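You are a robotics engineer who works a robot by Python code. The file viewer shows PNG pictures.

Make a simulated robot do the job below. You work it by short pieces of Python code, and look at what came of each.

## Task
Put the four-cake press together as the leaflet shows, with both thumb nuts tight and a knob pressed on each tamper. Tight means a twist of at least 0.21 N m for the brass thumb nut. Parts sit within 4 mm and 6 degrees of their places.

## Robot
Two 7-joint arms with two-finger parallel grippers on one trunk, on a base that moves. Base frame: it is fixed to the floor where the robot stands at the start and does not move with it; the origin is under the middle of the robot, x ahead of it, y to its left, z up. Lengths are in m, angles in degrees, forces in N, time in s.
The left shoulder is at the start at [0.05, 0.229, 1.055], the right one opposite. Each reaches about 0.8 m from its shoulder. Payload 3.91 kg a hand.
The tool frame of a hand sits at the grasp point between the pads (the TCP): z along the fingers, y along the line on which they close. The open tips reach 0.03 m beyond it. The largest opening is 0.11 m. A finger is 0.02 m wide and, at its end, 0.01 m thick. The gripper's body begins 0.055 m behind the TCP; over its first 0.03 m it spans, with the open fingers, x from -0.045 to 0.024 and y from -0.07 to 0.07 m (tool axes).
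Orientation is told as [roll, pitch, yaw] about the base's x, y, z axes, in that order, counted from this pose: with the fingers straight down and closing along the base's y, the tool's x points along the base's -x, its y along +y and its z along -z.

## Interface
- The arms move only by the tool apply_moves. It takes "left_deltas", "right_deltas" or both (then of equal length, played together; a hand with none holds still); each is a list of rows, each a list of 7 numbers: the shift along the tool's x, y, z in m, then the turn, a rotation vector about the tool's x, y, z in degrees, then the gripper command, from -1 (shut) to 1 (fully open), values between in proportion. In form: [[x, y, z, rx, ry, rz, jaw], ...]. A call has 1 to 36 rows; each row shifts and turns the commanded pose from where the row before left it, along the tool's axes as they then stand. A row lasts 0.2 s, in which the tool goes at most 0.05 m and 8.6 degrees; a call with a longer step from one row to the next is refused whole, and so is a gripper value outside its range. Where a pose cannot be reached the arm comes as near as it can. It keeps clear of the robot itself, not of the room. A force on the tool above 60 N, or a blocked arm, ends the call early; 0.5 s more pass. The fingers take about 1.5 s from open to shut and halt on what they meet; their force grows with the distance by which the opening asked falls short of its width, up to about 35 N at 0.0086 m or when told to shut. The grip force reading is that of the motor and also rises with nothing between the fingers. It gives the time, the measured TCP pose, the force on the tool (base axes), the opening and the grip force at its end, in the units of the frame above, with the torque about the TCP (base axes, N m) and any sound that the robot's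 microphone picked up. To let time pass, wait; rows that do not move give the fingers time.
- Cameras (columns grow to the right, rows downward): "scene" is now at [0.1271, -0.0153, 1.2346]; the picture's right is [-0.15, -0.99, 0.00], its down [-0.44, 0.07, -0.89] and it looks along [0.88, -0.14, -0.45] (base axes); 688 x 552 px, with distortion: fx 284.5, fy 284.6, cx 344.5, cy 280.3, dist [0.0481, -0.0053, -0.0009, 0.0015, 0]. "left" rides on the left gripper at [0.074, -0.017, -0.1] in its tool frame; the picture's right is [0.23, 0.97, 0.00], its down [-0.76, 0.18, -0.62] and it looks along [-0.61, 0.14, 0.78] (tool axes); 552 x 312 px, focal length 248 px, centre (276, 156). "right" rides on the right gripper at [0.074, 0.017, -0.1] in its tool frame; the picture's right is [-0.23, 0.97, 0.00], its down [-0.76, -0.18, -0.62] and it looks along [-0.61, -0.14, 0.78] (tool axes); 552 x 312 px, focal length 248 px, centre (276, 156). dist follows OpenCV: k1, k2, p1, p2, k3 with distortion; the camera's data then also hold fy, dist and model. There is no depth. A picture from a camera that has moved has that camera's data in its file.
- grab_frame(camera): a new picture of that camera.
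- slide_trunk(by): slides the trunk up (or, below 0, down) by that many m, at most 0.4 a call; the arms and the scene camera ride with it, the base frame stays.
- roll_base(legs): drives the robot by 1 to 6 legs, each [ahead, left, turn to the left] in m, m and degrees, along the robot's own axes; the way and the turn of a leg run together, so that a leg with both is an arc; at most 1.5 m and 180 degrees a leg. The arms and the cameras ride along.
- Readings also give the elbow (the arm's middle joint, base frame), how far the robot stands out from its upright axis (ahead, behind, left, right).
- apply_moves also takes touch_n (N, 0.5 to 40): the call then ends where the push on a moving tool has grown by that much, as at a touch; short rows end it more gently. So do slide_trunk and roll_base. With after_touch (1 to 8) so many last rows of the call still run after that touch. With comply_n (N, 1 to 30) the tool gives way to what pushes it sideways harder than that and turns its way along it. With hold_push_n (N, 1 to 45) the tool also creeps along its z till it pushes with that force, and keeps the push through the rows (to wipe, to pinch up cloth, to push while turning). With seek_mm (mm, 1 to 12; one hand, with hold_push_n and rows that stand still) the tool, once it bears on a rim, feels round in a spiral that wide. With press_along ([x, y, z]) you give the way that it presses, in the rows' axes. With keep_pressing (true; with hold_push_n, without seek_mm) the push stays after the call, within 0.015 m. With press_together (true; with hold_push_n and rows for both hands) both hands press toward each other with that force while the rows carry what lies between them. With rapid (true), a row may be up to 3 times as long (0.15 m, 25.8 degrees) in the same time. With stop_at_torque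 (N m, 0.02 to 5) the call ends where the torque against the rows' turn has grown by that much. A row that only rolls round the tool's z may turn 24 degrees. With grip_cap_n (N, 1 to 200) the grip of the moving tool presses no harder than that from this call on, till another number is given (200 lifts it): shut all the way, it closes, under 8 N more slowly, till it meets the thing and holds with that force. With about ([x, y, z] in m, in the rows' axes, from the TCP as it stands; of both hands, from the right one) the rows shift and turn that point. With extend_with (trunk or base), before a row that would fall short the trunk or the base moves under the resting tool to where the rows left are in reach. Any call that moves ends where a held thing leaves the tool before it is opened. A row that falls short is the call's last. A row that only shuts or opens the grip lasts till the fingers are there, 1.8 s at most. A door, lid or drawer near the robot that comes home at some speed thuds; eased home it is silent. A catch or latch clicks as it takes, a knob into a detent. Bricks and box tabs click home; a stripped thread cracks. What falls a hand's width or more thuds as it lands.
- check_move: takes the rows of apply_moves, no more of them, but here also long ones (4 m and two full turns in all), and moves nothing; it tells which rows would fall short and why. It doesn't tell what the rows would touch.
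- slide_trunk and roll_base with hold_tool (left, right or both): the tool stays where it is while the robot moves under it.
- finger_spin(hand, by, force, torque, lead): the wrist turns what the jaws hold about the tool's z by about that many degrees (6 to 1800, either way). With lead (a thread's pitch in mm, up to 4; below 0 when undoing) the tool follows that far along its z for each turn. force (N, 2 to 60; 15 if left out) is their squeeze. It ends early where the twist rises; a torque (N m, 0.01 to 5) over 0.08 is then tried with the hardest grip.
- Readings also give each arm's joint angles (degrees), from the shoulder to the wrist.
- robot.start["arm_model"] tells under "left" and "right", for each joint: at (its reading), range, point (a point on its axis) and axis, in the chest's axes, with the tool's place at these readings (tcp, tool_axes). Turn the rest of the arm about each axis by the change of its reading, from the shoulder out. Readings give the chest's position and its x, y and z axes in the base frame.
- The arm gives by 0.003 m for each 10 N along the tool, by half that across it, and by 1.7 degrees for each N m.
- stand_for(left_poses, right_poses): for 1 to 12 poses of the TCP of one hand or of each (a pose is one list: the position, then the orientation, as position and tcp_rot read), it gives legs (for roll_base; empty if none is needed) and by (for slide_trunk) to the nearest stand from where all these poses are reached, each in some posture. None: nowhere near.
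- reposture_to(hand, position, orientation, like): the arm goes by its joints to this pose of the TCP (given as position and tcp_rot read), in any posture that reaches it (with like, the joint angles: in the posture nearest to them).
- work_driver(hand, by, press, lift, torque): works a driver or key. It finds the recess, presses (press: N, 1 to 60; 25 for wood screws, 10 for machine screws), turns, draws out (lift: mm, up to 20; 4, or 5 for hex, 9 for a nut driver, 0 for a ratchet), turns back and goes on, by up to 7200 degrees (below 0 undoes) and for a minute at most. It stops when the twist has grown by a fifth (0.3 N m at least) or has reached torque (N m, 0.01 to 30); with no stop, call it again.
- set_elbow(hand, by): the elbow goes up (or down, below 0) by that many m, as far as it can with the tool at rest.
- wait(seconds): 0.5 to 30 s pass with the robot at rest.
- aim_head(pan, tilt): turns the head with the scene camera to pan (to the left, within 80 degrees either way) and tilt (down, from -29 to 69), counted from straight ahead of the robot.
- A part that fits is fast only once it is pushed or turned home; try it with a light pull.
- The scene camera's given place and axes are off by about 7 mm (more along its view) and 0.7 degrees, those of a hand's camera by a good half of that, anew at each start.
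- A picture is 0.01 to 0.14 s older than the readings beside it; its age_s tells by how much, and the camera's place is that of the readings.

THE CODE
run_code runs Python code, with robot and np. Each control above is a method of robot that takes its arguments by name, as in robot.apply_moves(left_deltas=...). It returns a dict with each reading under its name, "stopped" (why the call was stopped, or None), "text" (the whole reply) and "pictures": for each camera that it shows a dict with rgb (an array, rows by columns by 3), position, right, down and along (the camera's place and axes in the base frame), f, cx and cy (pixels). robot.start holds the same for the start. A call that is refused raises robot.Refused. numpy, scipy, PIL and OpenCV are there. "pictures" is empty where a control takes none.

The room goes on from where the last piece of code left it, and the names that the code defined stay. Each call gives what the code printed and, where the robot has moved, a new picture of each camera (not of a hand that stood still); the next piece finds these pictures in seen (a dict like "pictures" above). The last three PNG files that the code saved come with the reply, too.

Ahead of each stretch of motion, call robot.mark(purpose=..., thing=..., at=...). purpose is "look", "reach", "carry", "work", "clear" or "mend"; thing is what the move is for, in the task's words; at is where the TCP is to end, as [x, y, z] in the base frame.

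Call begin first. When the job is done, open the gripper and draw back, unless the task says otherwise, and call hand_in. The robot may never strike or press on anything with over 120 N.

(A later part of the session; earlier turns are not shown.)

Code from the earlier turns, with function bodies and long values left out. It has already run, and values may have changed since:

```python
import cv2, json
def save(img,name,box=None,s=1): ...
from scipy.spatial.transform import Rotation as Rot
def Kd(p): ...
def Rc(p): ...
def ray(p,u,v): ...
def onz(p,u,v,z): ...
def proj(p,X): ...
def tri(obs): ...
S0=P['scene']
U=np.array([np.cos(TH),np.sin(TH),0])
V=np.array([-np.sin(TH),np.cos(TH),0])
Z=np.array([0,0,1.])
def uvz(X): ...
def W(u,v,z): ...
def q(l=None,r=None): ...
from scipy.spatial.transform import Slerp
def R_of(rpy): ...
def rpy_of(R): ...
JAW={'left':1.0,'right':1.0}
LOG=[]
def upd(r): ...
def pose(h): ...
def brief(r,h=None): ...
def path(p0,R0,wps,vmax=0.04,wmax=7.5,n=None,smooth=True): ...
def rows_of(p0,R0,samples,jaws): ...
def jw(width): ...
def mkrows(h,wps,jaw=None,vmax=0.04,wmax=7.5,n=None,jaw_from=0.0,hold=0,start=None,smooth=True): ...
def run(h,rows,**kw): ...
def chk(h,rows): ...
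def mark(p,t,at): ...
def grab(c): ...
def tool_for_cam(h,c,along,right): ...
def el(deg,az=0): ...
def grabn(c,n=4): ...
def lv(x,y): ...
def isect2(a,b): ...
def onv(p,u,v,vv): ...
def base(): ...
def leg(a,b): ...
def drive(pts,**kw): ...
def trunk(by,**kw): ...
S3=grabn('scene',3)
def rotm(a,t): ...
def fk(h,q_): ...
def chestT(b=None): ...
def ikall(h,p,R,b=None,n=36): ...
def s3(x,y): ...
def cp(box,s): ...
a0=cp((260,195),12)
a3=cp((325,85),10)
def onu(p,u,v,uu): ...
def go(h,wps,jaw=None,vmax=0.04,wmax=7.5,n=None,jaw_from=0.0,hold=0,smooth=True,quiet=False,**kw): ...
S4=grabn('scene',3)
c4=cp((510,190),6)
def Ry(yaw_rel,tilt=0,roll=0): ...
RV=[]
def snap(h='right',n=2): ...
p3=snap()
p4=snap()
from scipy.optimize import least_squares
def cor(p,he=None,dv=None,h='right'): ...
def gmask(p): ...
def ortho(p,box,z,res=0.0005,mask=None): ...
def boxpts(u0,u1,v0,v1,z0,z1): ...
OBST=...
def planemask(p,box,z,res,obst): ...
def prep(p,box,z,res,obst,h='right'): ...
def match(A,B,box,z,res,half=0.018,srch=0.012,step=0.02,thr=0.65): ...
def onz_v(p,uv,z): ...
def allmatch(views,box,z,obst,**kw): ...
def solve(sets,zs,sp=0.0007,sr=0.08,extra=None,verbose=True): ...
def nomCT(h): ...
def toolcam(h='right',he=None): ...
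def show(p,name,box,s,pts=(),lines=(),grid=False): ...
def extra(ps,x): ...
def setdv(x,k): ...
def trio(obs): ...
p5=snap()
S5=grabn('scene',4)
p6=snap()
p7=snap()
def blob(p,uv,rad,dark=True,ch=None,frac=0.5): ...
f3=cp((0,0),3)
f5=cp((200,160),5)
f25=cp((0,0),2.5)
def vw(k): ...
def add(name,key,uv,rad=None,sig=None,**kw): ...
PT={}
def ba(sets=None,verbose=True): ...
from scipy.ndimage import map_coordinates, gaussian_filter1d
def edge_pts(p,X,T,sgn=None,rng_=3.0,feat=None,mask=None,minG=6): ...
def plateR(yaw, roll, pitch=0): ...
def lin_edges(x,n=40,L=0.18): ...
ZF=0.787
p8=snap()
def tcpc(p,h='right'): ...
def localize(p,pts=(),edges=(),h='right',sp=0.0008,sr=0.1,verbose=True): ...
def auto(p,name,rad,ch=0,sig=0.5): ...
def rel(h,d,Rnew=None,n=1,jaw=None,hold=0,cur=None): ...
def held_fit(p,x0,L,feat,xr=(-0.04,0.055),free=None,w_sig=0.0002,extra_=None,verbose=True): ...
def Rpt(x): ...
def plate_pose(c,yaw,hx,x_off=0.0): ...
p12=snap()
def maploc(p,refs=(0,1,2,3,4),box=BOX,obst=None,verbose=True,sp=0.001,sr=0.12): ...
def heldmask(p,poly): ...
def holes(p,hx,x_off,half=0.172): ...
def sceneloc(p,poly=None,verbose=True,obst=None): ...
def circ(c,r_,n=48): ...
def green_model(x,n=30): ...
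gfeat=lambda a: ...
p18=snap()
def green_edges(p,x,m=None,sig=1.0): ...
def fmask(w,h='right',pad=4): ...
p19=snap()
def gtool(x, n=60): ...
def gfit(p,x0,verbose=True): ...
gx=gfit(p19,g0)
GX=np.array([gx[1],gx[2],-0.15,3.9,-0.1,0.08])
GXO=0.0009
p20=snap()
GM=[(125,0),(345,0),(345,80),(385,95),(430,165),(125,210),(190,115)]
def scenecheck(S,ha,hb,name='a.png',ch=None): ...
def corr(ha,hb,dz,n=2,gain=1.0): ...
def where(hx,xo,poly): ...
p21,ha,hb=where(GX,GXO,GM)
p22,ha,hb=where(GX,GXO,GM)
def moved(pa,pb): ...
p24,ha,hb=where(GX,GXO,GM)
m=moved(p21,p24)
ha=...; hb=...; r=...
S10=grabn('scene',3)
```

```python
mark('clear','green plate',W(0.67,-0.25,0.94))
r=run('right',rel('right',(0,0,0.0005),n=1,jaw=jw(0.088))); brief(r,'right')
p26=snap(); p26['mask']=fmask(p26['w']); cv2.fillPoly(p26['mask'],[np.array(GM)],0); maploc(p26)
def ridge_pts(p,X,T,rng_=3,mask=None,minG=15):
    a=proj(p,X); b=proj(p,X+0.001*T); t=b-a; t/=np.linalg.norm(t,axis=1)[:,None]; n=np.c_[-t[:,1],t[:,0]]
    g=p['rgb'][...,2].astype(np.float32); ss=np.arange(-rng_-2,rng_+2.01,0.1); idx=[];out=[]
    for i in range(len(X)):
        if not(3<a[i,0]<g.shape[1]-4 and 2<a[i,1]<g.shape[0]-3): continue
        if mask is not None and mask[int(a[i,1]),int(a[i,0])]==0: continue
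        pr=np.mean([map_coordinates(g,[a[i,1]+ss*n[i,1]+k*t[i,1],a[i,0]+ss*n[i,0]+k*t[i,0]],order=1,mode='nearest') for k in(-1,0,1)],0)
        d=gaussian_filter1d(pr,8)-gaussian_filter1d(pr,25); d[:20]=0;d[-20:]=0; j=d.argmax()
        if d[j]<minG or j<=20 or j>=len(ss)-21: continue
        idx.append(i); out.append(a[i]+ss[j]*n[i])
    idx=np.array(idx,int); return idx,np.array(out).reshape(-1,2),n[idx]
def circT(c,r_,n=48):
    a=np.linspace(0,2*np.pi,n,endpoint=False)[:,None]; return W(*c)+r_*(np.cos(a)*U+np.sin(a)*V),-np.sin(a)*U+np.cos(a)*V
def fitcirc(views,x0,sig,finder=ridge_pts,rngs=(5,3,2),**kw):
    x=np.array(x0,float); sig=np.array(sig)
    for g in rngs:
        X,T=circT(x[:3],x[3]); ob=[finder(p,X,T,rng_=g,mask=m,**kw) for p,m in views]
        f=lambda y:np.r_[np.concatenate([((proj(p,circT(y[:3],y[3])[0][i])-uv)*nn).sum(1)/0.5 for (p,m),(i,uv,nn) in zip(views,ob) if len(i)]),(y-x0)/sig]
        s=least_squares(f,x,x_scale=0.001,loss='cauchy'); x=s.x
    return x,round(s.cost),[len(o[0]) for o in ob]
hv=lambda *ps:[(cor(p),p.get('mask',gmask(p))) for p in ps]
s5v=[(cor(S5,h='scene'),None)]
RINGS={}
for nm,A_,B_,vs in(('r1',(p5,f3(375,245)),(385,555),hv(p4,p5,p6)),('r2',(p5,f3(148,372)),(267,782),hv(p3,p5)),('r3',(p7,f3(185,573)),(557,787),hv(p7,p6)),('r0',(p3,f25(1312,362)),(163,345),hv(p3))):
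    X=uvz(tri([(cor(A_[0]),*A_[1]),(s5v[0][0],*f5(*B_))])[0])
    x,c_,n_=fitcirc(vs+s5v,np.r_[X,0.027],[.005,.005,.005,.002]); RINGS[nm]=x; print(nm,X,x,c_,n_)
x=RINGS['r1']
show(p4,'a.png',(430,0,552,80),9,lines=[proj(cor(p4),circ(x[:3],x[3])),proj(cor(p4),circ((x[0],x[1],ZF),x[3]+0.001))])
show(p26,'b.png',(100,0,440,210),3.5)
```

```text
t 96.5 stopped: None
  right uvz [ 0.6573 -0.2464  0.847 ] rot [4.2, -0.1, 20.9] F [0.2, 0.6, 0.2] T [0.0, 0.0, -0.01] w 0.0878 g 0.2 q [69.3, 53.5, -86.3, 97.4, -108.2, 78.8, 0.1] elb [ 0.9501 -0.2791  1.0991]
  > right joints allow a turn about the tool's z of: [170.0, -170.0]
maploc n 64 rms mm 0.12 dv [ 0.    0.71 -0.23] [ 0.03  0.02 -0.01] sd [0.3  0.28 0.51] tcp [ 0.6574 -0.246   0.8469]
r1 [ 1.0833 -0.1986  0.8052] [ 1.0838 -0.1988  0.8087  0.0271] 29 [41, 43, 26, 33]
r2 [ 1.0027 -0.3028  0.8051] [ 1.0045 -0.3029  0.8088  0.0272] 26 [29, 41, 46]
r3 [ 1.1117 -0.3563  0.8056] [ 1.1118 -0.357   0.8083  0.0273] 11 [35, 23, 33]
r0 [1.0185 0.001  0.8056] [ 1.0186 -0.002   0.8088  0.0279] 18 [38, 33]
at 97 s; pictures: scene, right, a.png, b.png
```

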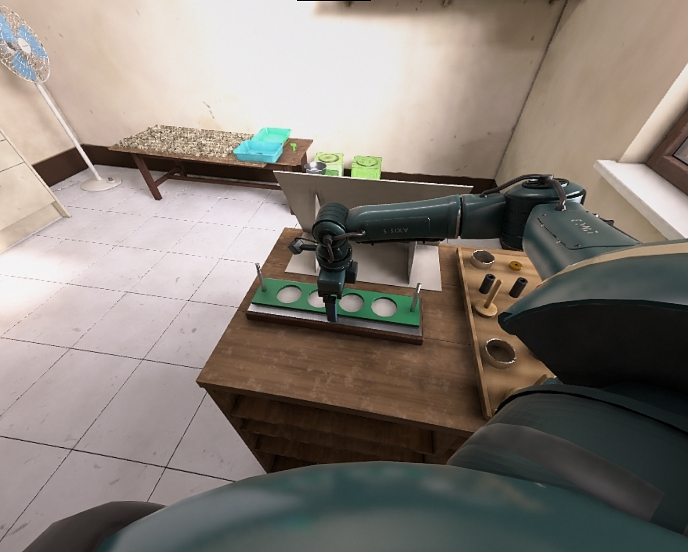

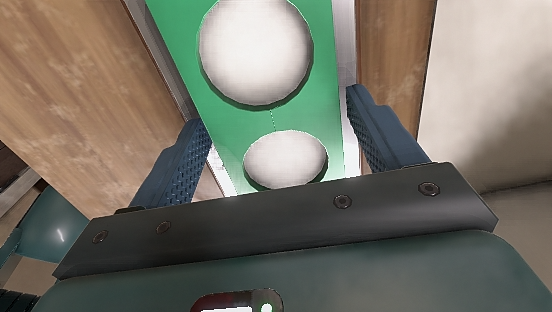

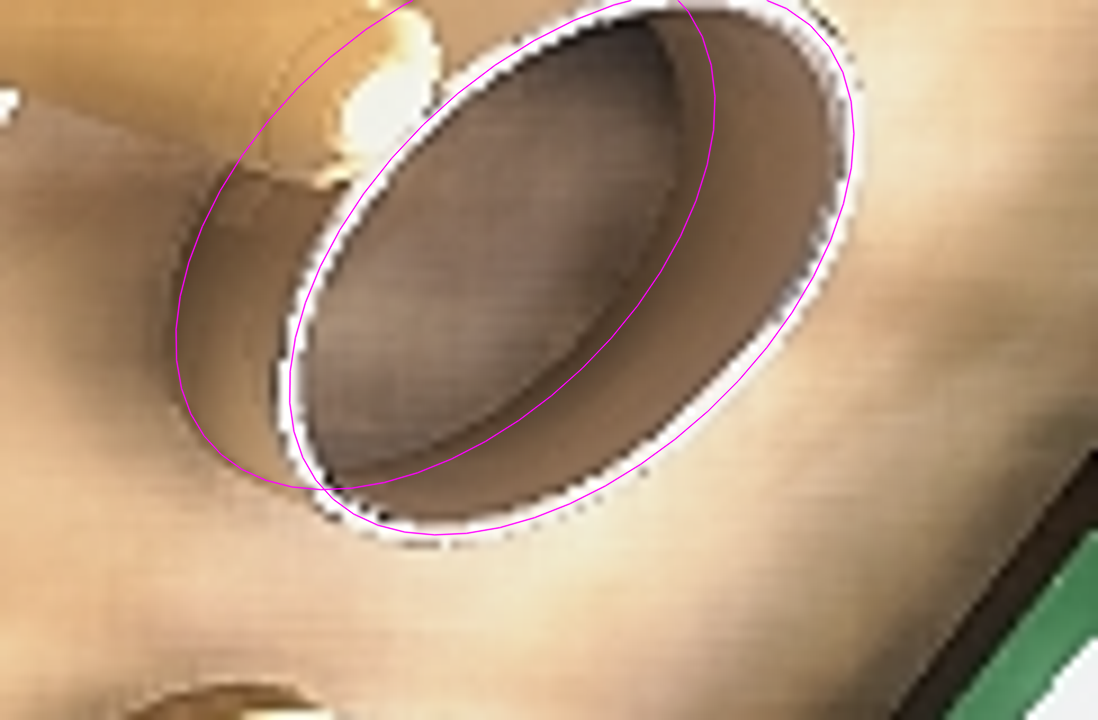

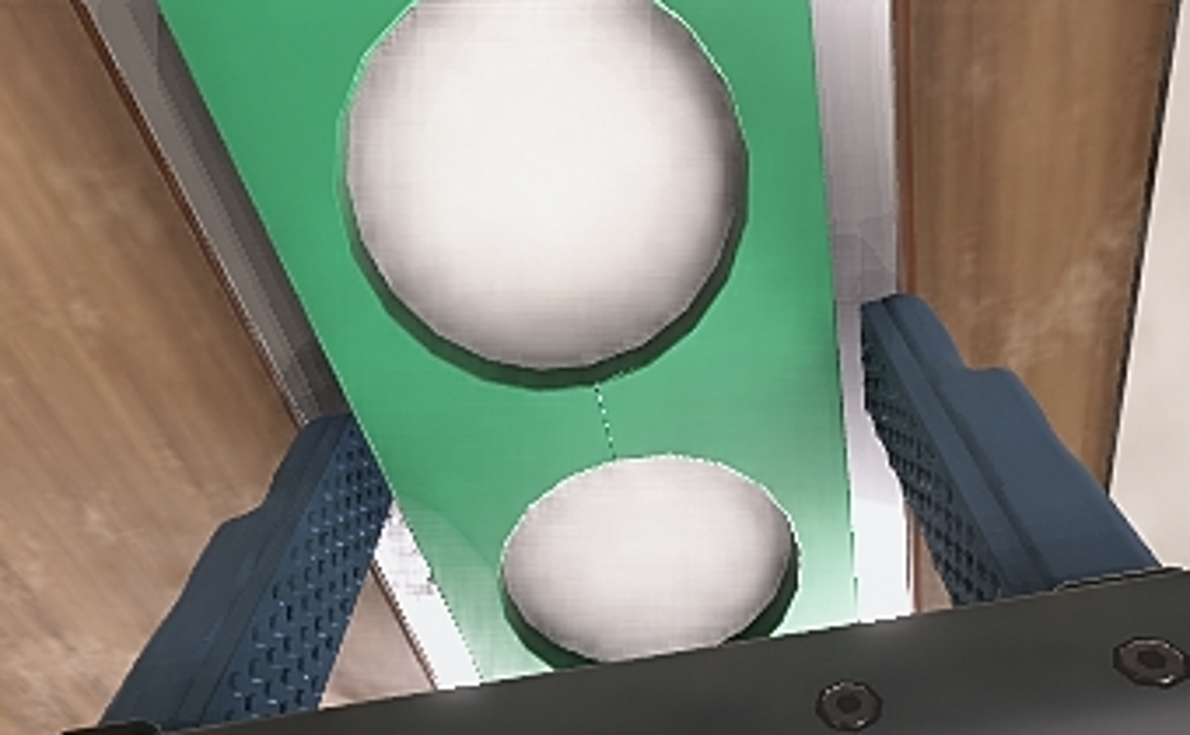

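```python
gx3=gfit(p26,np.r_[gx[:6],0.006,0.029,0.08])
t_,R_=tcpc(p26); print('plate centre',uvz(t_+R_@gx3[:3]))
s5c=cor(S5,h='scene'); s3c=cor(S3,h='scene'); s4c=cor(S4,h='scene'); c12=cp((320,0),5); P4,P5,P6,P7,P12,P18,P19=[cor(p) for p in(p4,p5,p6,p7,p12,p18,p19)]
OBJ={}
def T_(nm,obs):
    X,e=tri([(p,*uv) for p,uv in obs]); OBJ[nm]=uvz(X); print(nm,uvz(X),(np.array(e)*1000).round(1))
T_('t2tip',[(P12,c12(318,526)),(s5c,f5(150,458)),(P4,f25(1183,22)),(s3c,s3(518,472))])
T_('t3tip',[(P4,f25(1262,345)),(P5,f3(272,535)),(P6,f3(8,637)),(s5c,f5(427,535))])
T_('t4tip',[(P5,f3(87,665)),(s5c,f5(343,827)),(s4c,c4(1027,658)),(s3c,s3(1028,452))])
T_('t1tip',[(P5,f3(1622,268)),(s5c,f5(820,48)),(s3c,s3(355,86))])
T_('t2root',[(P12,c12(124,380)),(P5,f3(132,92)),(P18,f3(197,463)),(s5c,f5(203,590))])
T_('t3root',[(P4,f25(1140,253)),(P5,f3(388,405)),(P6,f3(165,497)),(s5c,f5(456,668))])
T_('t4root',[(P5,f3(216,528)),(s5c,f5(384,950)),(P6,f3(155,652))])
T_('t1root',[(P5,f3(1422,178)),(s5c,f5(815,178))])
T_('s0',[(P12,c12(467,257)),(s5c,f5(171,438)),(s4c,c4(356,200))])
T_('s1',[(P12,c12(548,481)),(s5c,f5(316,401)),(P18,f3(105,271)),(P19,f3(209,212)),(P5,f3(340,22))])
T_('k0',[(P12,c12(587,551)),(s5c,f5(440,392)),(P5,f3(602,52)),(P18,f3(400,55))])
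T_('k1',[(P7,f3(730,471)),(s5c,f5(1107,582)),(s3c,s3(1016,277))])
T_('k2',[(P7,f3(709,561)),(s5c,f5(1120,676)),(s3c,s3(1098,296))])
T_('k3',[(s5c,f5(801,734)),(P4,f25(1243,424))])
T_('n0',[(P12,c12(836,234)),(s5c,f5(322,327)),(s4c,c4(403,122))])
T_('n1',[(P5,f3(1592,202)),(s5c,f5(887,143))])
```

```text
mm [ 0.086  -0.0053 24.6591] deg [0.056  4.359  0.1106] [ 1.4569 29.6157 80.0954] cost 38 176 sd [0.2201 0.077  0.208  0.0584 0.3533 0.1743]
plate centre [ 0.6573 -0.2443  0.8223]
t2tip [ 1.0015 -0.1805  0.8855] [1.6 0.6 1.  1. ]
t3tip [ 1.0944 -0.2746  0.8866] [2.  1.3 0.6 1.1]
t4tip [ 1.0277 -0.394   0.8864] [0.8 0.6 0.5 1.2]
t1tip [1.4171 0.0008 0.886 ] [0.6 0.4 1. ]
t2root [ 0.9992 -0.1818  0.8009] [2.  0.8 0.8 1.7]
t3root [ 1.0949 -0.276   0.802 ] [0.7 0.5 0.3 1.1]
t4root [ 1.0262 -0.3963  0.8011] [0.  0.6 0.6]
t1root [ 1.4176 -0.0004  0.8014] [0.4 0.4]
s0 [ 1.0085 -0.1142  0.8358] [2.1 2.1 0.1]
s1 [ 1.0781 -0.1144  0.8347] [1.9 1.7 0.8 0.4 0.6]
k0 [ 1.1417 -0.096   0.8031] [1.9 2.2 0.8 1.6]
k1 [ 1.3884 -0.3588  0.8041] [0.9 0.9 1.5]
k2 [ 1.3615 -0.4078  0.8052] [0.7 1.  1.2]
k3 [ 1.2191 -0.3728  0.7998] [0.3 0.3]
n0 [ 1.101  -0.0114  0.7991] [1.4 0.5 0.9]
n1 [1.4833 0.0227 0.7967] [1.1 1.1]
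at 97 s; pictures: none, as the robot has not moved
```

```python
CYL={}
for k in('r0','r1','r2','r3'): CYL[k]=[(RINGS[k][0],RINGS[k][1],0.028,0.809)]
for k in('t1','t2','t3','t4'):
    c=(OBJ[k+'tip']+OBJ[k+'root'])/2; CYL[k]=[(c[0],c[1],0.0255,0.801),(c[0],c[1],0.006,0.888)]
for k in('s0','s1'): CYL[k]=[(*OBJ[k][:2],0.011,0.837)]
for k in('k0','k1','k2','k3'): CYL[k]=[(*OBJ[k][:2],0.015,0.806)]
for k in('n0','n1'): CYL[k]=[(*OBJ[k][:2],0.016,0.80)]
CYL['A']=[(*PT['tipA'][:2],0.005,0.908)]; CYL['B']=[(*PT['tipB'][:2],0.005,0.908)]
print('rim',uvz(onz(P4,*f25(803,450),0.812)),uvz(onz(P4,*f25(935,0),0.812)),uvz(onz(P4,*f25(1300,505),0.818)),uvz(onz(P7,*f3(990,100),0.812)))
print('sill',T_('sill',[(s3c,a3(797,286)),(cor(S0,h='scene'),a0(748,318))]),[uvz(onz(P7,*f3(1103,y),z)) for y in(100,) for z in(0.83,0.85)],[uvz(onz(P6,*f3(1270,130),z)) for z in(0.83,0.85)],[uvz(onz(cor(p8),*cp((100,0),4)(1350,200),z)) for z in(0.83,0.85)])
BOXES={'rimL':(0.952,0.966,-0.44,0.045,0.814),'rimN':(0.955,1.52,-0.445,-0.430,0.82),'rimR':(1.508,1.52,-0.44,0.045,0.814),'sill':(1.53,1.7,-0.7,0.6,0.85),'bar':(1.303,1.36,-0.362,0.014,0.798),'bat1':(1.178,1.192,-0.415,-0.158,0.80),'bat2':(1.42,1.435,-0.43,-0.2,0.80)}
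def handpts(w):
    P_=[]
    def bx(x0,x1,y0,y1,z0,z1,st=0.004):
        g=np.stack(np.meshgrid(*[np.linspace(a,b,max(2,int(np.ceil(abs(b-a)/st))+1)) for a,b in((x0,x1),(y0,y1),(z0,z1))]),-1).reshape(-1,3); P_.append(g)
    for s in(1,-1):
        bx(-.01,.01,s*w/2,s*(w/2+.01),0.03,0.012); bx(-.01,.01,s*w/2,s*(w/2+.016),0.012,-0.02); bx(-.012,.012,s*w/2,s*(w/2+.022),-0.02,-0.055)
    bx(-.045,.024,-.07,.07,-.055,-.085,0.005); bx(-.05,.04,-.07,.07,-.085,-.19,0.012); bx(.06,.11,-.005,.045,-.088,-.14,0.008)
    return np.vstack(P_)
def clearance(p,R,w,skip=()):
    X=(handpts(w)@R.T+p)@np.array([U,V,Z]).T; best=(9,None)
    for k,cs_ in CYL.items():
        if k in skip: continue
        for (u,v,r_,zt) in cs_:
            d=np.hypot(np.maximum(np.hypot(X[:,0]-u,X[:,1]-v)-r_,0),np.maximum(X[:,2]-zt,0)).min(); best=min(best,(d,k))
    for k,(u0,u1,v0,v1,zt) in BOXES.items():
        if k in skip: continue
        d=np.sqrt(np.maximum(np.maximum(u0-X[:,0],X[:,0]-u1),0)**2+np.maximum(np.maximum(v0-X[:,1],X[:,1]-v1),0)**2+np.maximum(X[:,2]-zt,0)**2).min(); best=min(best,(d,k))
    # leaflet sheet: from (v=.05,z=.78) to (v=-.095,z=1.06), u .47...92
    a=np.array([0.05,0.78]);b=np.array([-0.095,1.06]); t=np.clip((X[:,1:]-a)@(b-a)/((b-a)@(b-a)),0,1)
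    d=np.hypot(np.linalg.norm(X[:,1:]-a-t[:,None]*(b-a),axis=1),np.maximum(np.maximum(0.47-X[:,0],X[:,0]-0.92),0)).min(); best=min(best,(d,'leaflet'))
    return best
def yawscan(k,c,w,ys=range(-120,61,15),**kw):
    print(k,' '.join('%d:%d%s'%(y,1000*cl[0],cl[1]) for y in ys for cl in [clearance(W(*c),Ry(y,**kw),w,(k,))]))
for k in('r2','r3','r1','r0'): yawscan(k,(*RINGS[k][:2],0.826),0.068)
for k in('t4','t2','t3'): yawscan(k,(*CYL[k][0][:2],0.87),0.03)
```

```text
rim [ 0.961  -0.4147  0.812 ] [ 0.9575 -0.1872  0.812 ] [ 1.2741 -0.4168  0.818 ] [ 1.5132 -0.2333  0.812 ]
sill [ 1.5518 -0.7168  0.8222] [0. 0.]
sill None [array([ 1.5416, -0.2362,  0.83  ]), array([ 1.5361, -0.2306,  0.85  ])] [array([ 1.5391, -0.0894,  0.83  ]), array([ 1.5282, -0.0849,  0.85  ])] [array([ 1.5259, -0.2042,  0.83  ]), array([ 1.5164, -0.1964,  0.85  ])]
r2 -120:0rimL -105:0rimL -90:0rimL -75:0rimL -60:0rimL -45:0rimL -30:4rimL -15:7t4 0:16t4 15:15rimL 30:4rimL 45:0rimL 60:0rimL
r3 -120:22bat1 -105:7t4 -90:8t4 -75:15t4 -60:16t4 -45:13t4 -30:23t3 -15:8t3 0:5t3 15:7t3 30:3t3 45:0t3 60:11t3
r1 -120:5t2 -105:9t2 -90:7t2 -75:9t2 -60:20t3 -45:10t3 -30:0t3 -15:0t3 0:0t3 15:0t3 30:0t3 45:15t3 60:5t2
r0 -120:4rimL -105:1rimL -90:2rimL -75:1rimL -60:4rimL -45:10rimL -30:18rimL -15:29rimL 0:11leaflet 15:0leaflet 30:0leaflet 45:0leaflet 60:4rimL
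t4 -120:24rimN -105:27rimN -90:31rimN -75:27rimN -60:24rimN -45:22rimN -30:21rimN -15:21rimN 0:22rimN 15:21rimN 30:21rimN 45:22rimN 60:24rimN
t2 -120:27rimL -105:27rimL -90:27rimL -75:27rimL -60:27rimL -45:24leaflet -30:17leaflet -15:30s0 0:31s0 15:29s0 30:29rimL 45:27rimL 60:27rimL
t3 -120:41r1 -105:45r1 -90:49r1 -75:49r1 -60:45r1 -45:41r1 -30:39r1 -15:38r1 0:38r1 15:39r1 30:38r1 45:39r1 60:41r1
at 97 s; pictures: none, as the robot has not moved
```

```python
CMD={'right':pose('right'),'left':pose('left')}
def resetcmd():
    for h in CMD: CMD[h]=pose(h)
def run(h,rows,**kw):
    r=None
    for i in range(0,len(rows),36):
        ch=rows[i:i+36]
        r=upd(robot.apply_moves(**{h+'_deltas':ch},**kw)); JAW[h]=ch[-1][6]
        p,R=CMD[h]
        for a in ch: p=p+R@np.array(a[:3]); R=R@Rot.from_rotvec(a[3:6],degrees=True).as_matrix()
        pm,Rm=pose(h); e=Rot.from_matrix(Rm@R.T).as_rotvec()
        odd=r['stopped'] or 'out of reach' in r['text'] or any(k in kw for k in('hold_push_n','comply_n','about','extend_with'))
        gp=1.0 if odd or np.linalg.norm(pm-p)>0.005 else 0.5; gr=1.0 if np.degrees(np.linalg.norm(e))>1.2 else 0.3
        CMD[h]=(p+gp*(pm-p),Rot.from_rotvec(gr*e).as_matrix()@R)
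        if r['stopped']: break
    return r
def mkrows(h,wps,jaw=None,vmax=0.04,wmax=7.5,n=None,jaw_from=0.0,hold=0,start=None,smooth=True):
    p0,R0=start if start is not None else CMD[h]
    sm=path(p0,R0,wps,vmax,wmax,n,smooth); sm+= [sm[-1]]*hold
    j0=JAW[h]; j1=j0 if jaw is None else jaw
    js=[j1 if (i+1)/len(sm)>jaw_from else j0 for i in range(len(sm))]
    return rows_of(p0,R0,sm,js)
def rel(h,d,Rnew=None,n=1,jaw=None,hold=0):
    p0,R0=CMD[h]; sm=[]
    rv=np.zeros(3) if Rnew is None else Rot.from_matrix(Rnew).as_rotvec()
    for k in range(1,n+1): sm.append((p0+W(*d)*k/n,Rot.from_rotvec(rv*k/n).as_matrix()@R0))
    sm+=[sm[-1]]*hold
    return rows_of(p0,R0,sm,JAW[h] if jaw is None else jaw)
def here(h='right'): return uvz(CMD[h][0])
def brief(r,h=None):
    for hh in ([h] if h else ['left','right']):
        print('t',r.get('t'),hh,'uvz',uvz(r[hh+'_position']),'rot',r[hh+'_tcp_rot'],'F',r[hh+'_wrist_force'],'T',r[hh+'_ft_torque'],'w',r[hh+'_grip_width'],'g',r[hh+'_grasp_force'],'q',np.round(r[hh+'_joint angles']).astype(int).tolist(),'elb',uvz(r[hh+'_elbow']).round(2))
    known=('t:','left_','right_','trunk travel','robot x','stands out','chest ','head pan','right joints allow','left joints allow')
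    for l in r['text'].split('\n'):
        if not l.startswith(known): print('  >',l[:230])
def pathclear(h,wps,w,skip=(),vmax=0.04,wmax=7.5):
    sm=path(*CMD[h],wps,vmax/2,wmax/2); cl=[clearance(p,R,w,skip) for p,R in sm]; m=min(cl); print('path clearance',round(m[0]*1000),m[1],'at',uvz(sm[cl.index(m)][0]).round(3)); return m[0]
def ring_look(k):
    p=snap(); p['mask']=fmask(p['w']); x0=np.r_[RINGS[k][:2],0.8087,0.0271]
    x,c_,n_=fitcirc([(cor(p),p['mask'])],x0,[.004,.004,.0007,.0003],rngs=(7,4,2))
    t=uvz(tcpc(p)[0]); print('ring',x,c_,n_,'shift',((x[:2]-t[:2])*1000).round(1),'z',t[2])
    show(p,'a.png',(130,0,430,200),4,lines=[proj(cor(p),circ(x[:3],x[3]))]); return x,t
k='r2'; c=RINGS[k]; yw=3
mark('reach','ring',W(c[0],c[1],0.826))
h0=here()
wps=[(W(h0[0]+0.005,h0[1]-0.002,0.90),Ry(0,roll=-3)),(W(0.80,-0.265,0.955),Ry(0)),(W(c[0]-0.012,c[1],0.925),Ry(yw)),(W(c[0],c[1],0.858),Ry(yw))]
assert pathclear('right',wps,0.068,(k,))>0.008
r=go('right',wps,jaw=jw(0.068),jaw_from=0.3); x,t=ring_look(k)
```

```text
path clearance 16 B at [ 0.841 -0.272  0.954]
t 99.6 right uvz [ 1.0054 -0.3017  0.8593] rot [-0.1, 0.3, 23.3] F [-0.1, 0.0, -0.1] T [-0.02, 0.0, 0.04] w 0.068 g 0.1 q [69, 117, -104, 125, -101, 57, -38] elb [ 1.2  -0.46  1.21]
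Traceback (most recent call last):
  File "code57", line 49, in <module>
    r=go('right',wps,jaw=jw(0.068),jaw_from=0.3); x,t=ring_look(k)
                                                      ~~~~~~~~~^^^
  File "code57", line 41, in ring_look
    x,c_,n_=fitcirc([(cor(p),p['mask'])],x0,[.004,.004,.0007,.0003],rngs=(7,4,2))
            ~~~~~~~^^^^^^^^^^^^^^^^^^^^^^^^^^^^^^^^^^^^^^^^^^^^^^^^^^^^^^^^^^^^^^
  File "code54", line 23, in fitcirc
    s=least_squares(f,x,x_scale=0.001,loss='cauchy'); x=s.x
  File "code54", line 22, in <lambda>
    f=lambda y:np.r_[np.concatenate([((proj(p,circT(y[:3],y[3])[0][i])-uv)*nn).sum(1)/0.5 for (p,m),(i,uv,nn) in zip(views,ob) if len(i)]),(y-x0)/sig]
                     ~~~~~~~~~~~~~~^^^^^^^^^^^^^^^^^^^^^^^^^^^^^^^^^^^^^^^^^^^^^^^^^^^^^^^^^^^^^^^^^^^^^^^^^^^^^^^^^^^^^^^^^^^^^^^^^^^^^^^
ValueError: need at least one array to concatenate
at 100 s; pictures: scene, right
```

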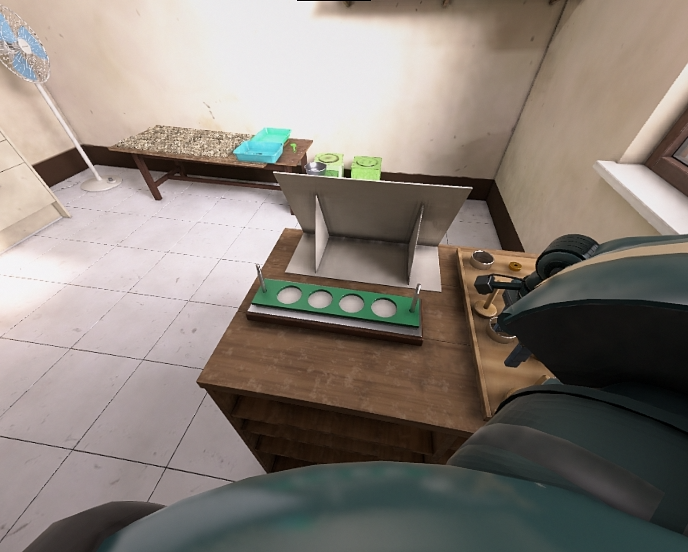

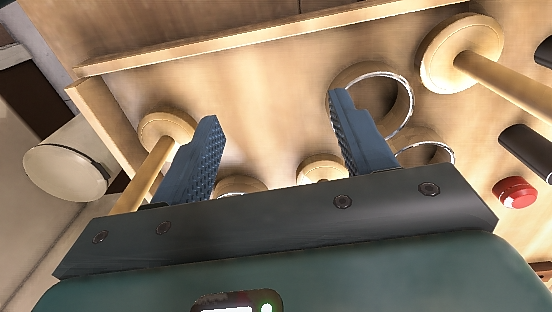

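```python
p=RV[-1]; S11=grabn('scene',3)
print(LOG[-1]['text'][-400:])
c=uvz(onz(cor(p),371,106,0.8087)); print(c)
x,c_,n_=fitcirc([(cor(p),p['mask'])],np.r_[c,0.0271],[.006,.006,.0007,.0003],rngs=(7,4,2)); print(x,c_,n_)
L=[proj(cor(p),circ(x[:3],x[3]))]
for k in('r1','r3'): L.append(proj(cor(p),circ(RINGS[k][:3],0.027)))
for k in('t2','t3','t4'): L.append(proj(cor(p),circ((*CYL[k][0][:2],0.797),0.025)))
L.append(proj(cor(p),circ(OBJ['k0'],0.01)))
show(p,'a.png',(0,0,552,230),3,lines=L)
save(np.hstack([show(S10,None,(450,235,570,400),6),show(S11,None,(450,235,570,400),6)]),'b.png')
```

```text
.3, 57.4, -38.4]
right_elbow: [1.2859, -0.016, 1.2105]
right joints allow a turn about the tool's z of: [210.0, -130.0]
trunk travel left (down, up): [-0.39, 0.113]
robot x, y, heading: [1.0107, -0.4561, 155.4]
stands out: [0.586, 0.295, 0.394, 0.571]
chest position: [1.0106, -0.454, 1.172]
chest axes: [[-0.9091, 0.4166, 0.0], [-0.4166, -0.9091, 0.0], [0.0, 0.0, 1.0]]
head pan, tilt: [-34.9, 45.1]
[ 1.019  -0.2393  0.8087]
[ 1.024  -0.2401  0.8088  0.0271] 7 [20]
at 100 s; pictures: a.png, b.png
```

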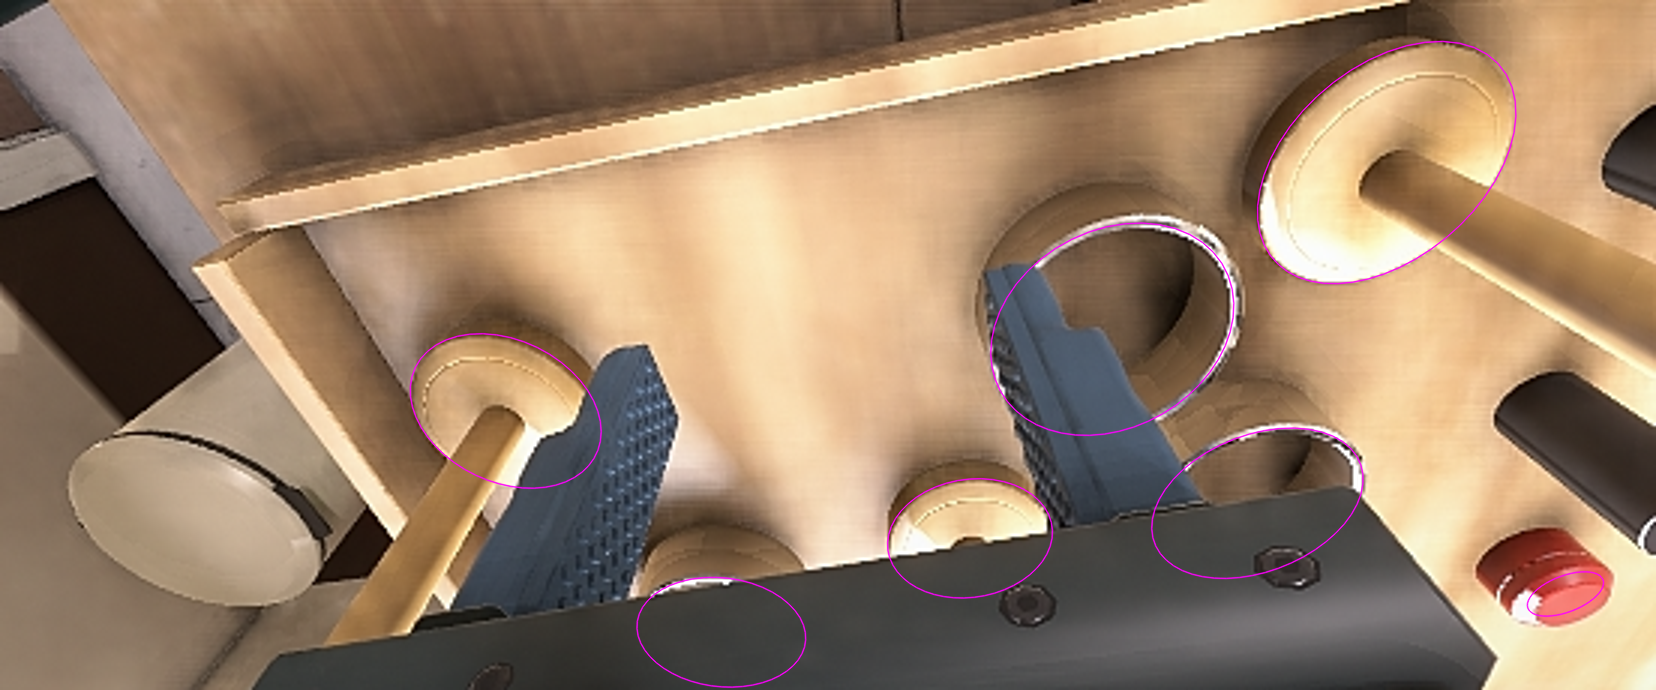

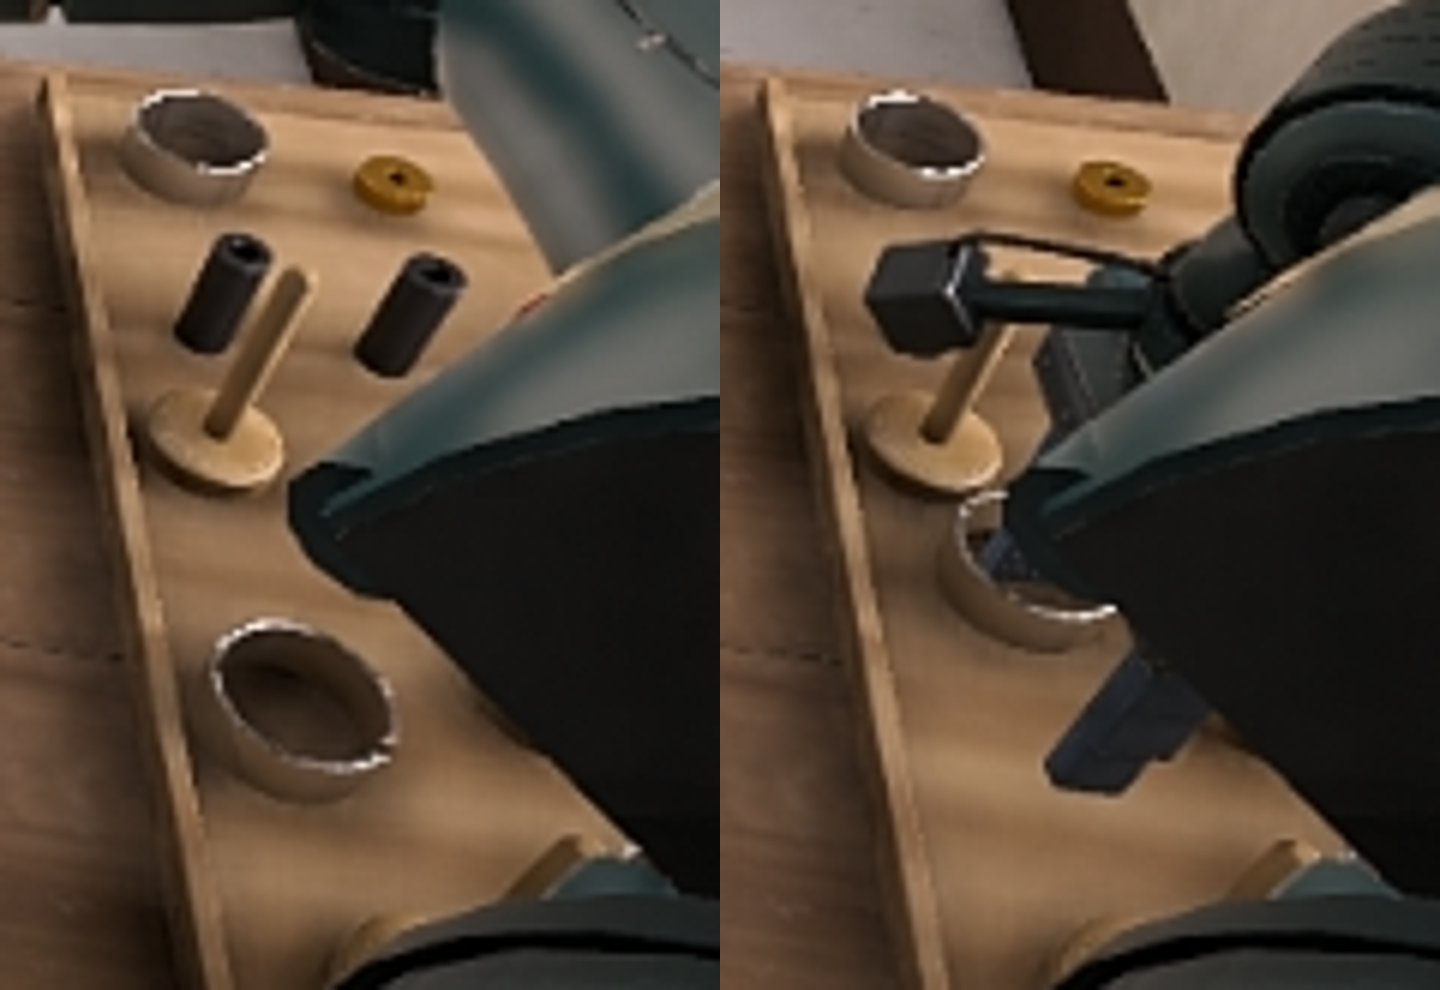

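```python
RINGS['r2'][:2]=[1.0232,-0.2395]; CYL['r2']=[(1.0232,-0.2395,0.028,0.809)]
for z in(0.826,0.829): yawscan('r2',(*RINGS['r2'][:2],z),0.066,ys=range(-130,91,10))
for tl in(10,-10): yawscan('r2',(*RINGS['r2'][:2],0.827),0.066,ys=range(-130,91,10),tilt=tl)
yawscan('r1',(*RINGS['r1'][:2],0.826),0.066,ys=range(-130,91,10))
```

```text
r2 -130:0t2 -120:3t3 -110:3t3 -100:0t3 -90:0t3 -80:0t3 -70:0r1 -60:1r1 -50:1r1 -40:0r1 -30:3r1 -20:6t2 -10:0t2 0:0t2 10:0t2 20:0t2 30:0t2 40:0t2 50:0t2 60:0t2 70:0t2 80:0t3 90:5t3
r2 -130:0t2 -120:3t3 -110:3t3 -100:0t3 -90:0t3 -80:0t3 -70:0r1 -60:1r1 -50:1r1 -40:0r1 -30:3r1 -20:6t2 -10:0t2 0:0t2 10:0t2 20:0t2 30:0t2 40:0t2 50:0t2 60:0t2 70:0t2 80:0t3 90:5t3
r2 -130:0t2 -120:0t2 -110:3t3 -100:0t3 -90:0t3 -80:4r1 -70:1r1 -60:1r1 -50:1r1 -40:0r1 -30:0r1 -20:0t2 -10:0t2 0:0t2 10:0t2 20:0t2 30:0t2 40:0t2 50:0t2 60:0t2 70:3t3 80:0t3 90:0t3
r2 -130:0t2 -120:0t2 -110:3t3 -100:0t3 -90:0t3 -80:0r1 -70:0r1 -60:1r1 -50:1r1 -40:2r1 -30:4r1 -20:1t2 -10:0t2 0:0t2 10:0t2 20:0t2 30:0t2 40:0t2 50:0t2 60:0t2 70:0t2 80:0t2 90:0t2
r1 -130:0t2 -120:5t2 -110:8t2 -100:9t2 -90:6r2 -80:2r2 -70:0r2 -60:1r2 -50:1r2 -40:0r2 -30:0t3 -20:0t3 -10:0t3 0:0t3 10:1t3 20:0t3 30:0t3 40:10t3 50:10t2 60:5t2 70:8t2 80:9t2 90:6r2
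at 100 s; pictures: none, as the robot has not moved
```

```python
k='r2'; c=RINGS[k]; yw=-22
yawscan('r2',(*c[:2],0.827),0.065,ys=range(-30,-13,2))
mark('reach','ring',W(c[0],c[1],0.827))
wps=[(W(c[0],c[1],0.853),Ry(yw))]
assert pathclear('right',wps,0.068,(k,))>0.008
r=go('right',wps,jaw=jw(0.065),vmax=0.03); x,t=ring_look(k)
```

```text
r2 -30:3r1 -28:4r1 -26:5r1 -24:6r1 -22:7t2 -20:6t2 -18:4t2 -16:3t2 -14:2t2
path clearance 16 r1 at [ 1.023 -0.239  0.853]
t 101.0 right uvz [ 1.0223 -0.2401  0.8541] rot [-0.3, -0.2, -1.6] F [-0.3, -0.3, 0.2] T [0.03, -0.03, 0.0] w 0.0649 g 0.1 q [69, 112, -100, 111, -94, 60, -23] elb [ 1.18 -0.44  1.2 ]
ring [ 1.024  -0.239   0.8086  0.0267] 3 [40] shift [1.2 1.9] z 0.8515592329906192
at 101 s; pictures: scene, right, a.png
```

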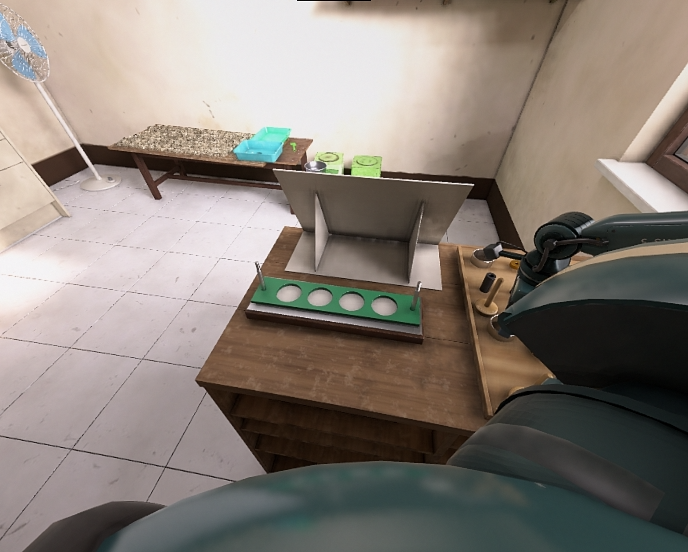

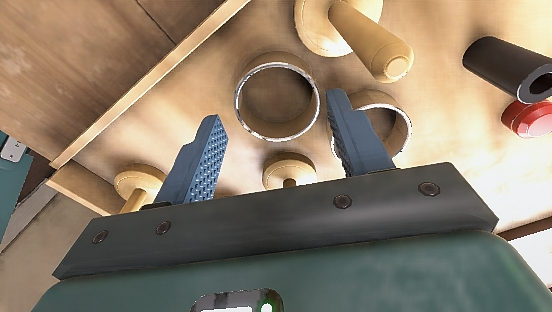

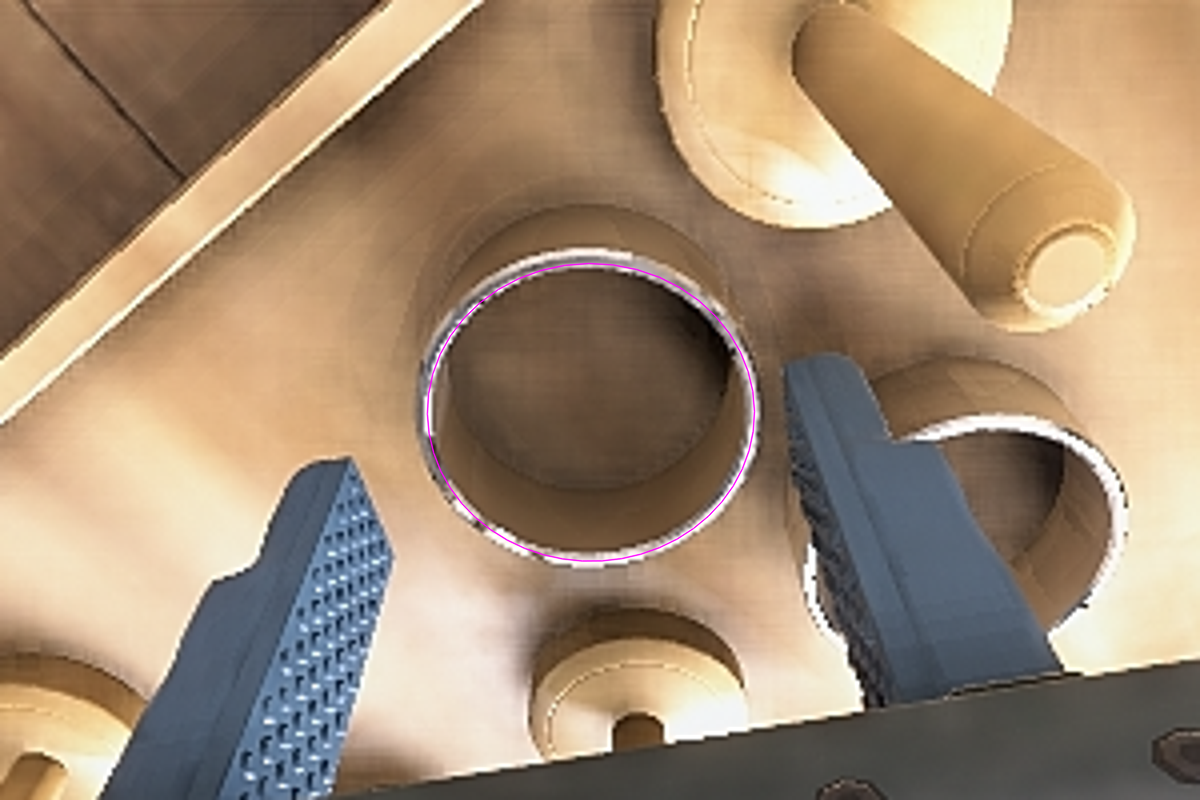

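```python
def band_pts(p,X,T,rng_=3,mask=None,minG=12,hw=None):
    a=proj(p,X); b=proj(p,X+0.001*T); t=b-a; t/=np.linalg.norm(t,axis=1)[:,None]; n=np.c_[-t[:,1],t[:,0]]
    g=p['rgb'].astype(np.float32); g=g[...,2]+0.7*(g[...,2]-g[...,0])   # steel is bright and grey
    ss=np.arange(-rng_-5,rng_+5.01,0.1); idx=[];out=[]
    for i in range(len(X)):
        if not(3<a[i,0]<g.shape[1]-4 and 2<a[i,1]<g.shape[0]-3): continue
        if mask is not None and mask[int(a[i,1]),int(a[i,0])]==0: continue
        pr=np.mean([map_coordinates(g,[a[i,1]+ss*n[i,1]+k*t[i,1],a[i,0]+ss*n[i,0]+k*t[i,0]],order=1,mode='nearest') for k in(-2,-1,0,1,2)],0)
        d=gaussian_filter1d(pr,16)-gaussian_filter1d(pr,35); d[:50]=0;d[-50:]=0; j=d.argmax()
        if d[j]<minG or j<=50 or j>=len(ss)-51: continue
        idx.append(i); out.append(a[i]+ss[j]*n[i])
    idx=np.array(idx,int); return idx,np.array(out).reshape(-1,2),n[idx]
def toolview(p):
    """the picture with its camera in a level pseudo-frame: u,v,z = -x, y, -z of the tool"""
    tc=toolcam(); R=Ry(0); q_=dict(tc); q_['position']=R@tc['position']; q_['right'],q_['down'],q_['along']=(R@Rc(tc)).T; q_['rgb']=p['rgb']; return q_
def ring_held(p,z0,name='b.png'):
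    tv=toolview(p); x,c_,n_=fitcirc([(tv,fmask(p['w'],pad=2))],[0,0,z0,0.027],[.004,.0005,.0008,.0003],finder=band_pts,rngs=(7,4,3))
    print('held ring (du,dv,dz,r) mm',(x*1000).round(2),c_,n_); show(p,name,(180,40,380,200),5,lines=[proj(tv,circ(x[:3],x[3]))]); return x
def down_grip(x,t,z,cap=20,n=4):
    zc=(t[2]+here()[2])/2
    r=run('right',rel('right',(x[0]-t[0],x[1]-t[1],(z-zc)*0.35),n=2)+rel('right',(0,0,(z-zc)*0.65),n=n-1),touch_n=4); 
    if r['stopped']: brief(r,'right'); raise RuntimeError('touched')
    r=run('right',[[0,0,0,0,0,0,-1]],grip_cap_n=cap); brief(r,'right'); return snap()
p=down_grip(x,t,0.827); RH=ring_held(p,-0.0183)
```

```text
t 103.5 right uvz [ 1.024  -0.239   0.8265] rot [-0.3, 0.1, -1.5] F [-0.2, 1.1, 0.8] T [0.05, 0.0, -0.01] w 0.0564 g 20.3 q [68, 109, -104, 108, -94, 55, -24] elb [ 1.18 -0.42  1.19]
held ring (du,dv,dz,r) mm [ -0.09  -0.2  -17.98  27.17] 12 [37]
at 104 s; pictures: scene, right, b.png
```

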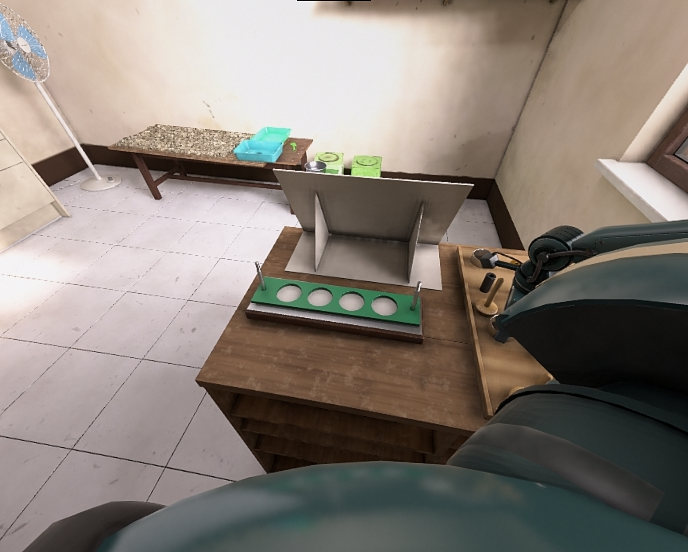

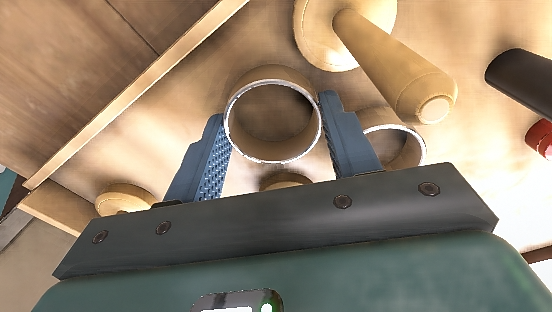

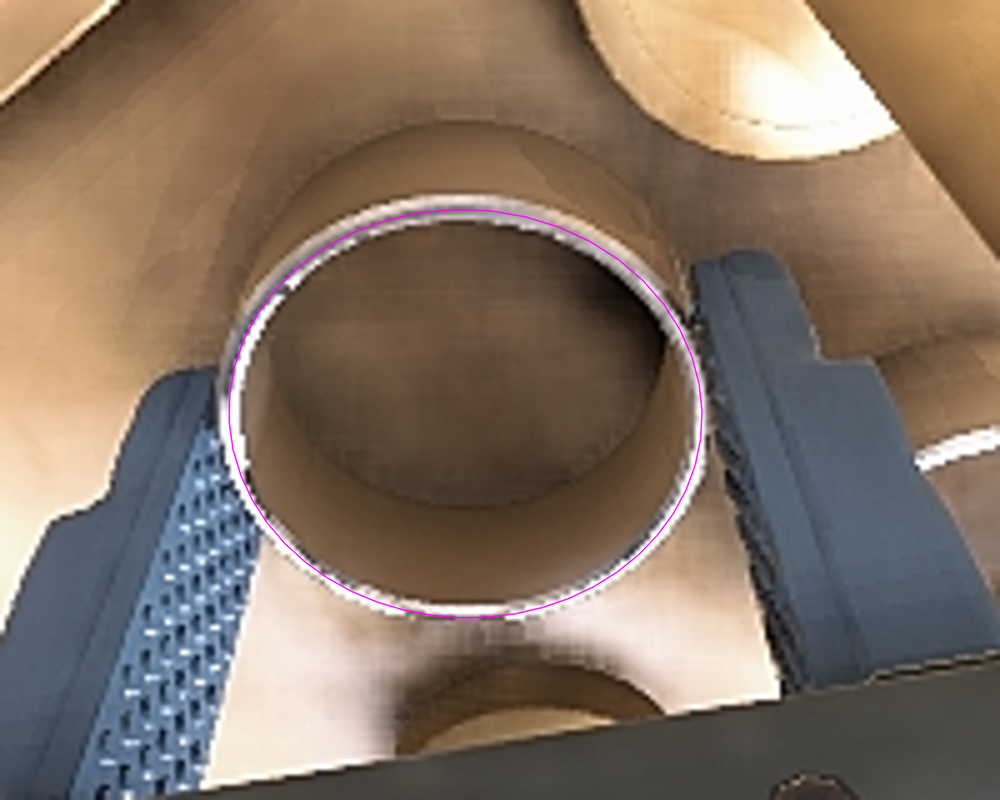

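```python
del CYL['r2']
HC=[np.array([0.6573,-0.2443])+o*0.074*np.array([np.cos(np.radians(0.35)),np.sin(np.radians(0.35))]) for o in(-1.5,-.5,.5,1.5)]
ZG=0.8225; ZL=0.8165
OBST[0]=boxpts(0.45,0.865,-0.31,-0.18,0.775,0.815); OBST.append(boxpts(0.465,0.85,-0.288,-0.2,0.81,0.842))
def carry(tgt,zhigh,yaw=0,lift=0.10,vmax=0.045,R=None,zin=0.05):
    h0=here(); R0_=CMD['right'][1]; R=Ry(yaw) if R is None else R
    mid=Slerp([0,1],Rot.from_matrix(np.array([R0_,R])))
    a=np.array(h0[:2]); b=np.array(tgt[:2]); L=np.linalg.norm(b-a); f1=min(0.3,0.07/L)
    wps=[(W(a[0],a[1],h0[2]+lift*0.6),R0_),(W(*(a+(b-a)*0.006/L),h0[2]+lift),mid(0.03).as_matrix()),(W(*(a+(b-a)*f1),zhigh),mid(0.25).as_matrix()),(W(*(b-(b-a)*f1),zhigh),mid(0.85).as_matrix()),(W(*(b-(b-a)*0.004/L),min(zhigh-0.015,tgt[2]+zin)),R),(W(*tgt),R)]
    return wps
def hover_loc(w,extra_mask=None):
    p=snap(); p['mask']=fmask(w)
    if extra_mask is not None: cv2.fillPoly(p['mask'],[np.array(extra_mask)],0)
    maploc(p); return p
def ring_hover(i,RH):
    p=hover_loc(0.0564); t,R=tcpc(p); hx_=ring_held(p,RH[2],None)
    bot=uvz(t+R@np.array([-hx_[0],hx_[1],-hx_[2]+0.022])); d=HC[i]-bot[:2]; print('to go mm',(d*1000).round(2),'bottom above plate',round((bot[2]-ZG)*1000,1))
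    pc=cor(p); show(p,'a.png',(150,0,410,200),5,lines=[proj(pc,circ((*HC[j],ZG),0.0293)) for j in range(i,min(4,i+2))]); return d,bot
mark('carry','ring',W(*HC[0],0.8565))
wps=carry((*HC[0],0.869),0.972)
pathclear('right',wps,0.0564)
r=go('right',wps,vmax=0.045); d,bot=ring_hover(0,RH)
```

```text
path clearance 9 r1 at [ 1.024 -0.239  0.838]
t 107.3 right uvz [ 0.546  -0.2442  0.8702] rot [0.2, 0.0, 20.1] F [0.5, 0.4, -0.9] T [-0.01, -0.01, 0.04] w 0.0565 g 20.0 q [71, 33, -80, 74, -106, 85, -5] elb [ 0.84 -0.29  1.09]
maploc n 93 rms mm 0.18 dv [ 0.61 -0.09 -0.2 ] [ 0.04 -0.02  0.04] sd [0.32 0.29 0.47] tcp [ 0.5464 -0.2445  0.8699]
held ring (du,dv,dz,r) mm [  0.85   0.24 -17.79  27.34] 16 [33]
to go mm [-0.99 -0.89] bottom above plate 7.6
at 107 s; pictures: scene, right, a.png
```

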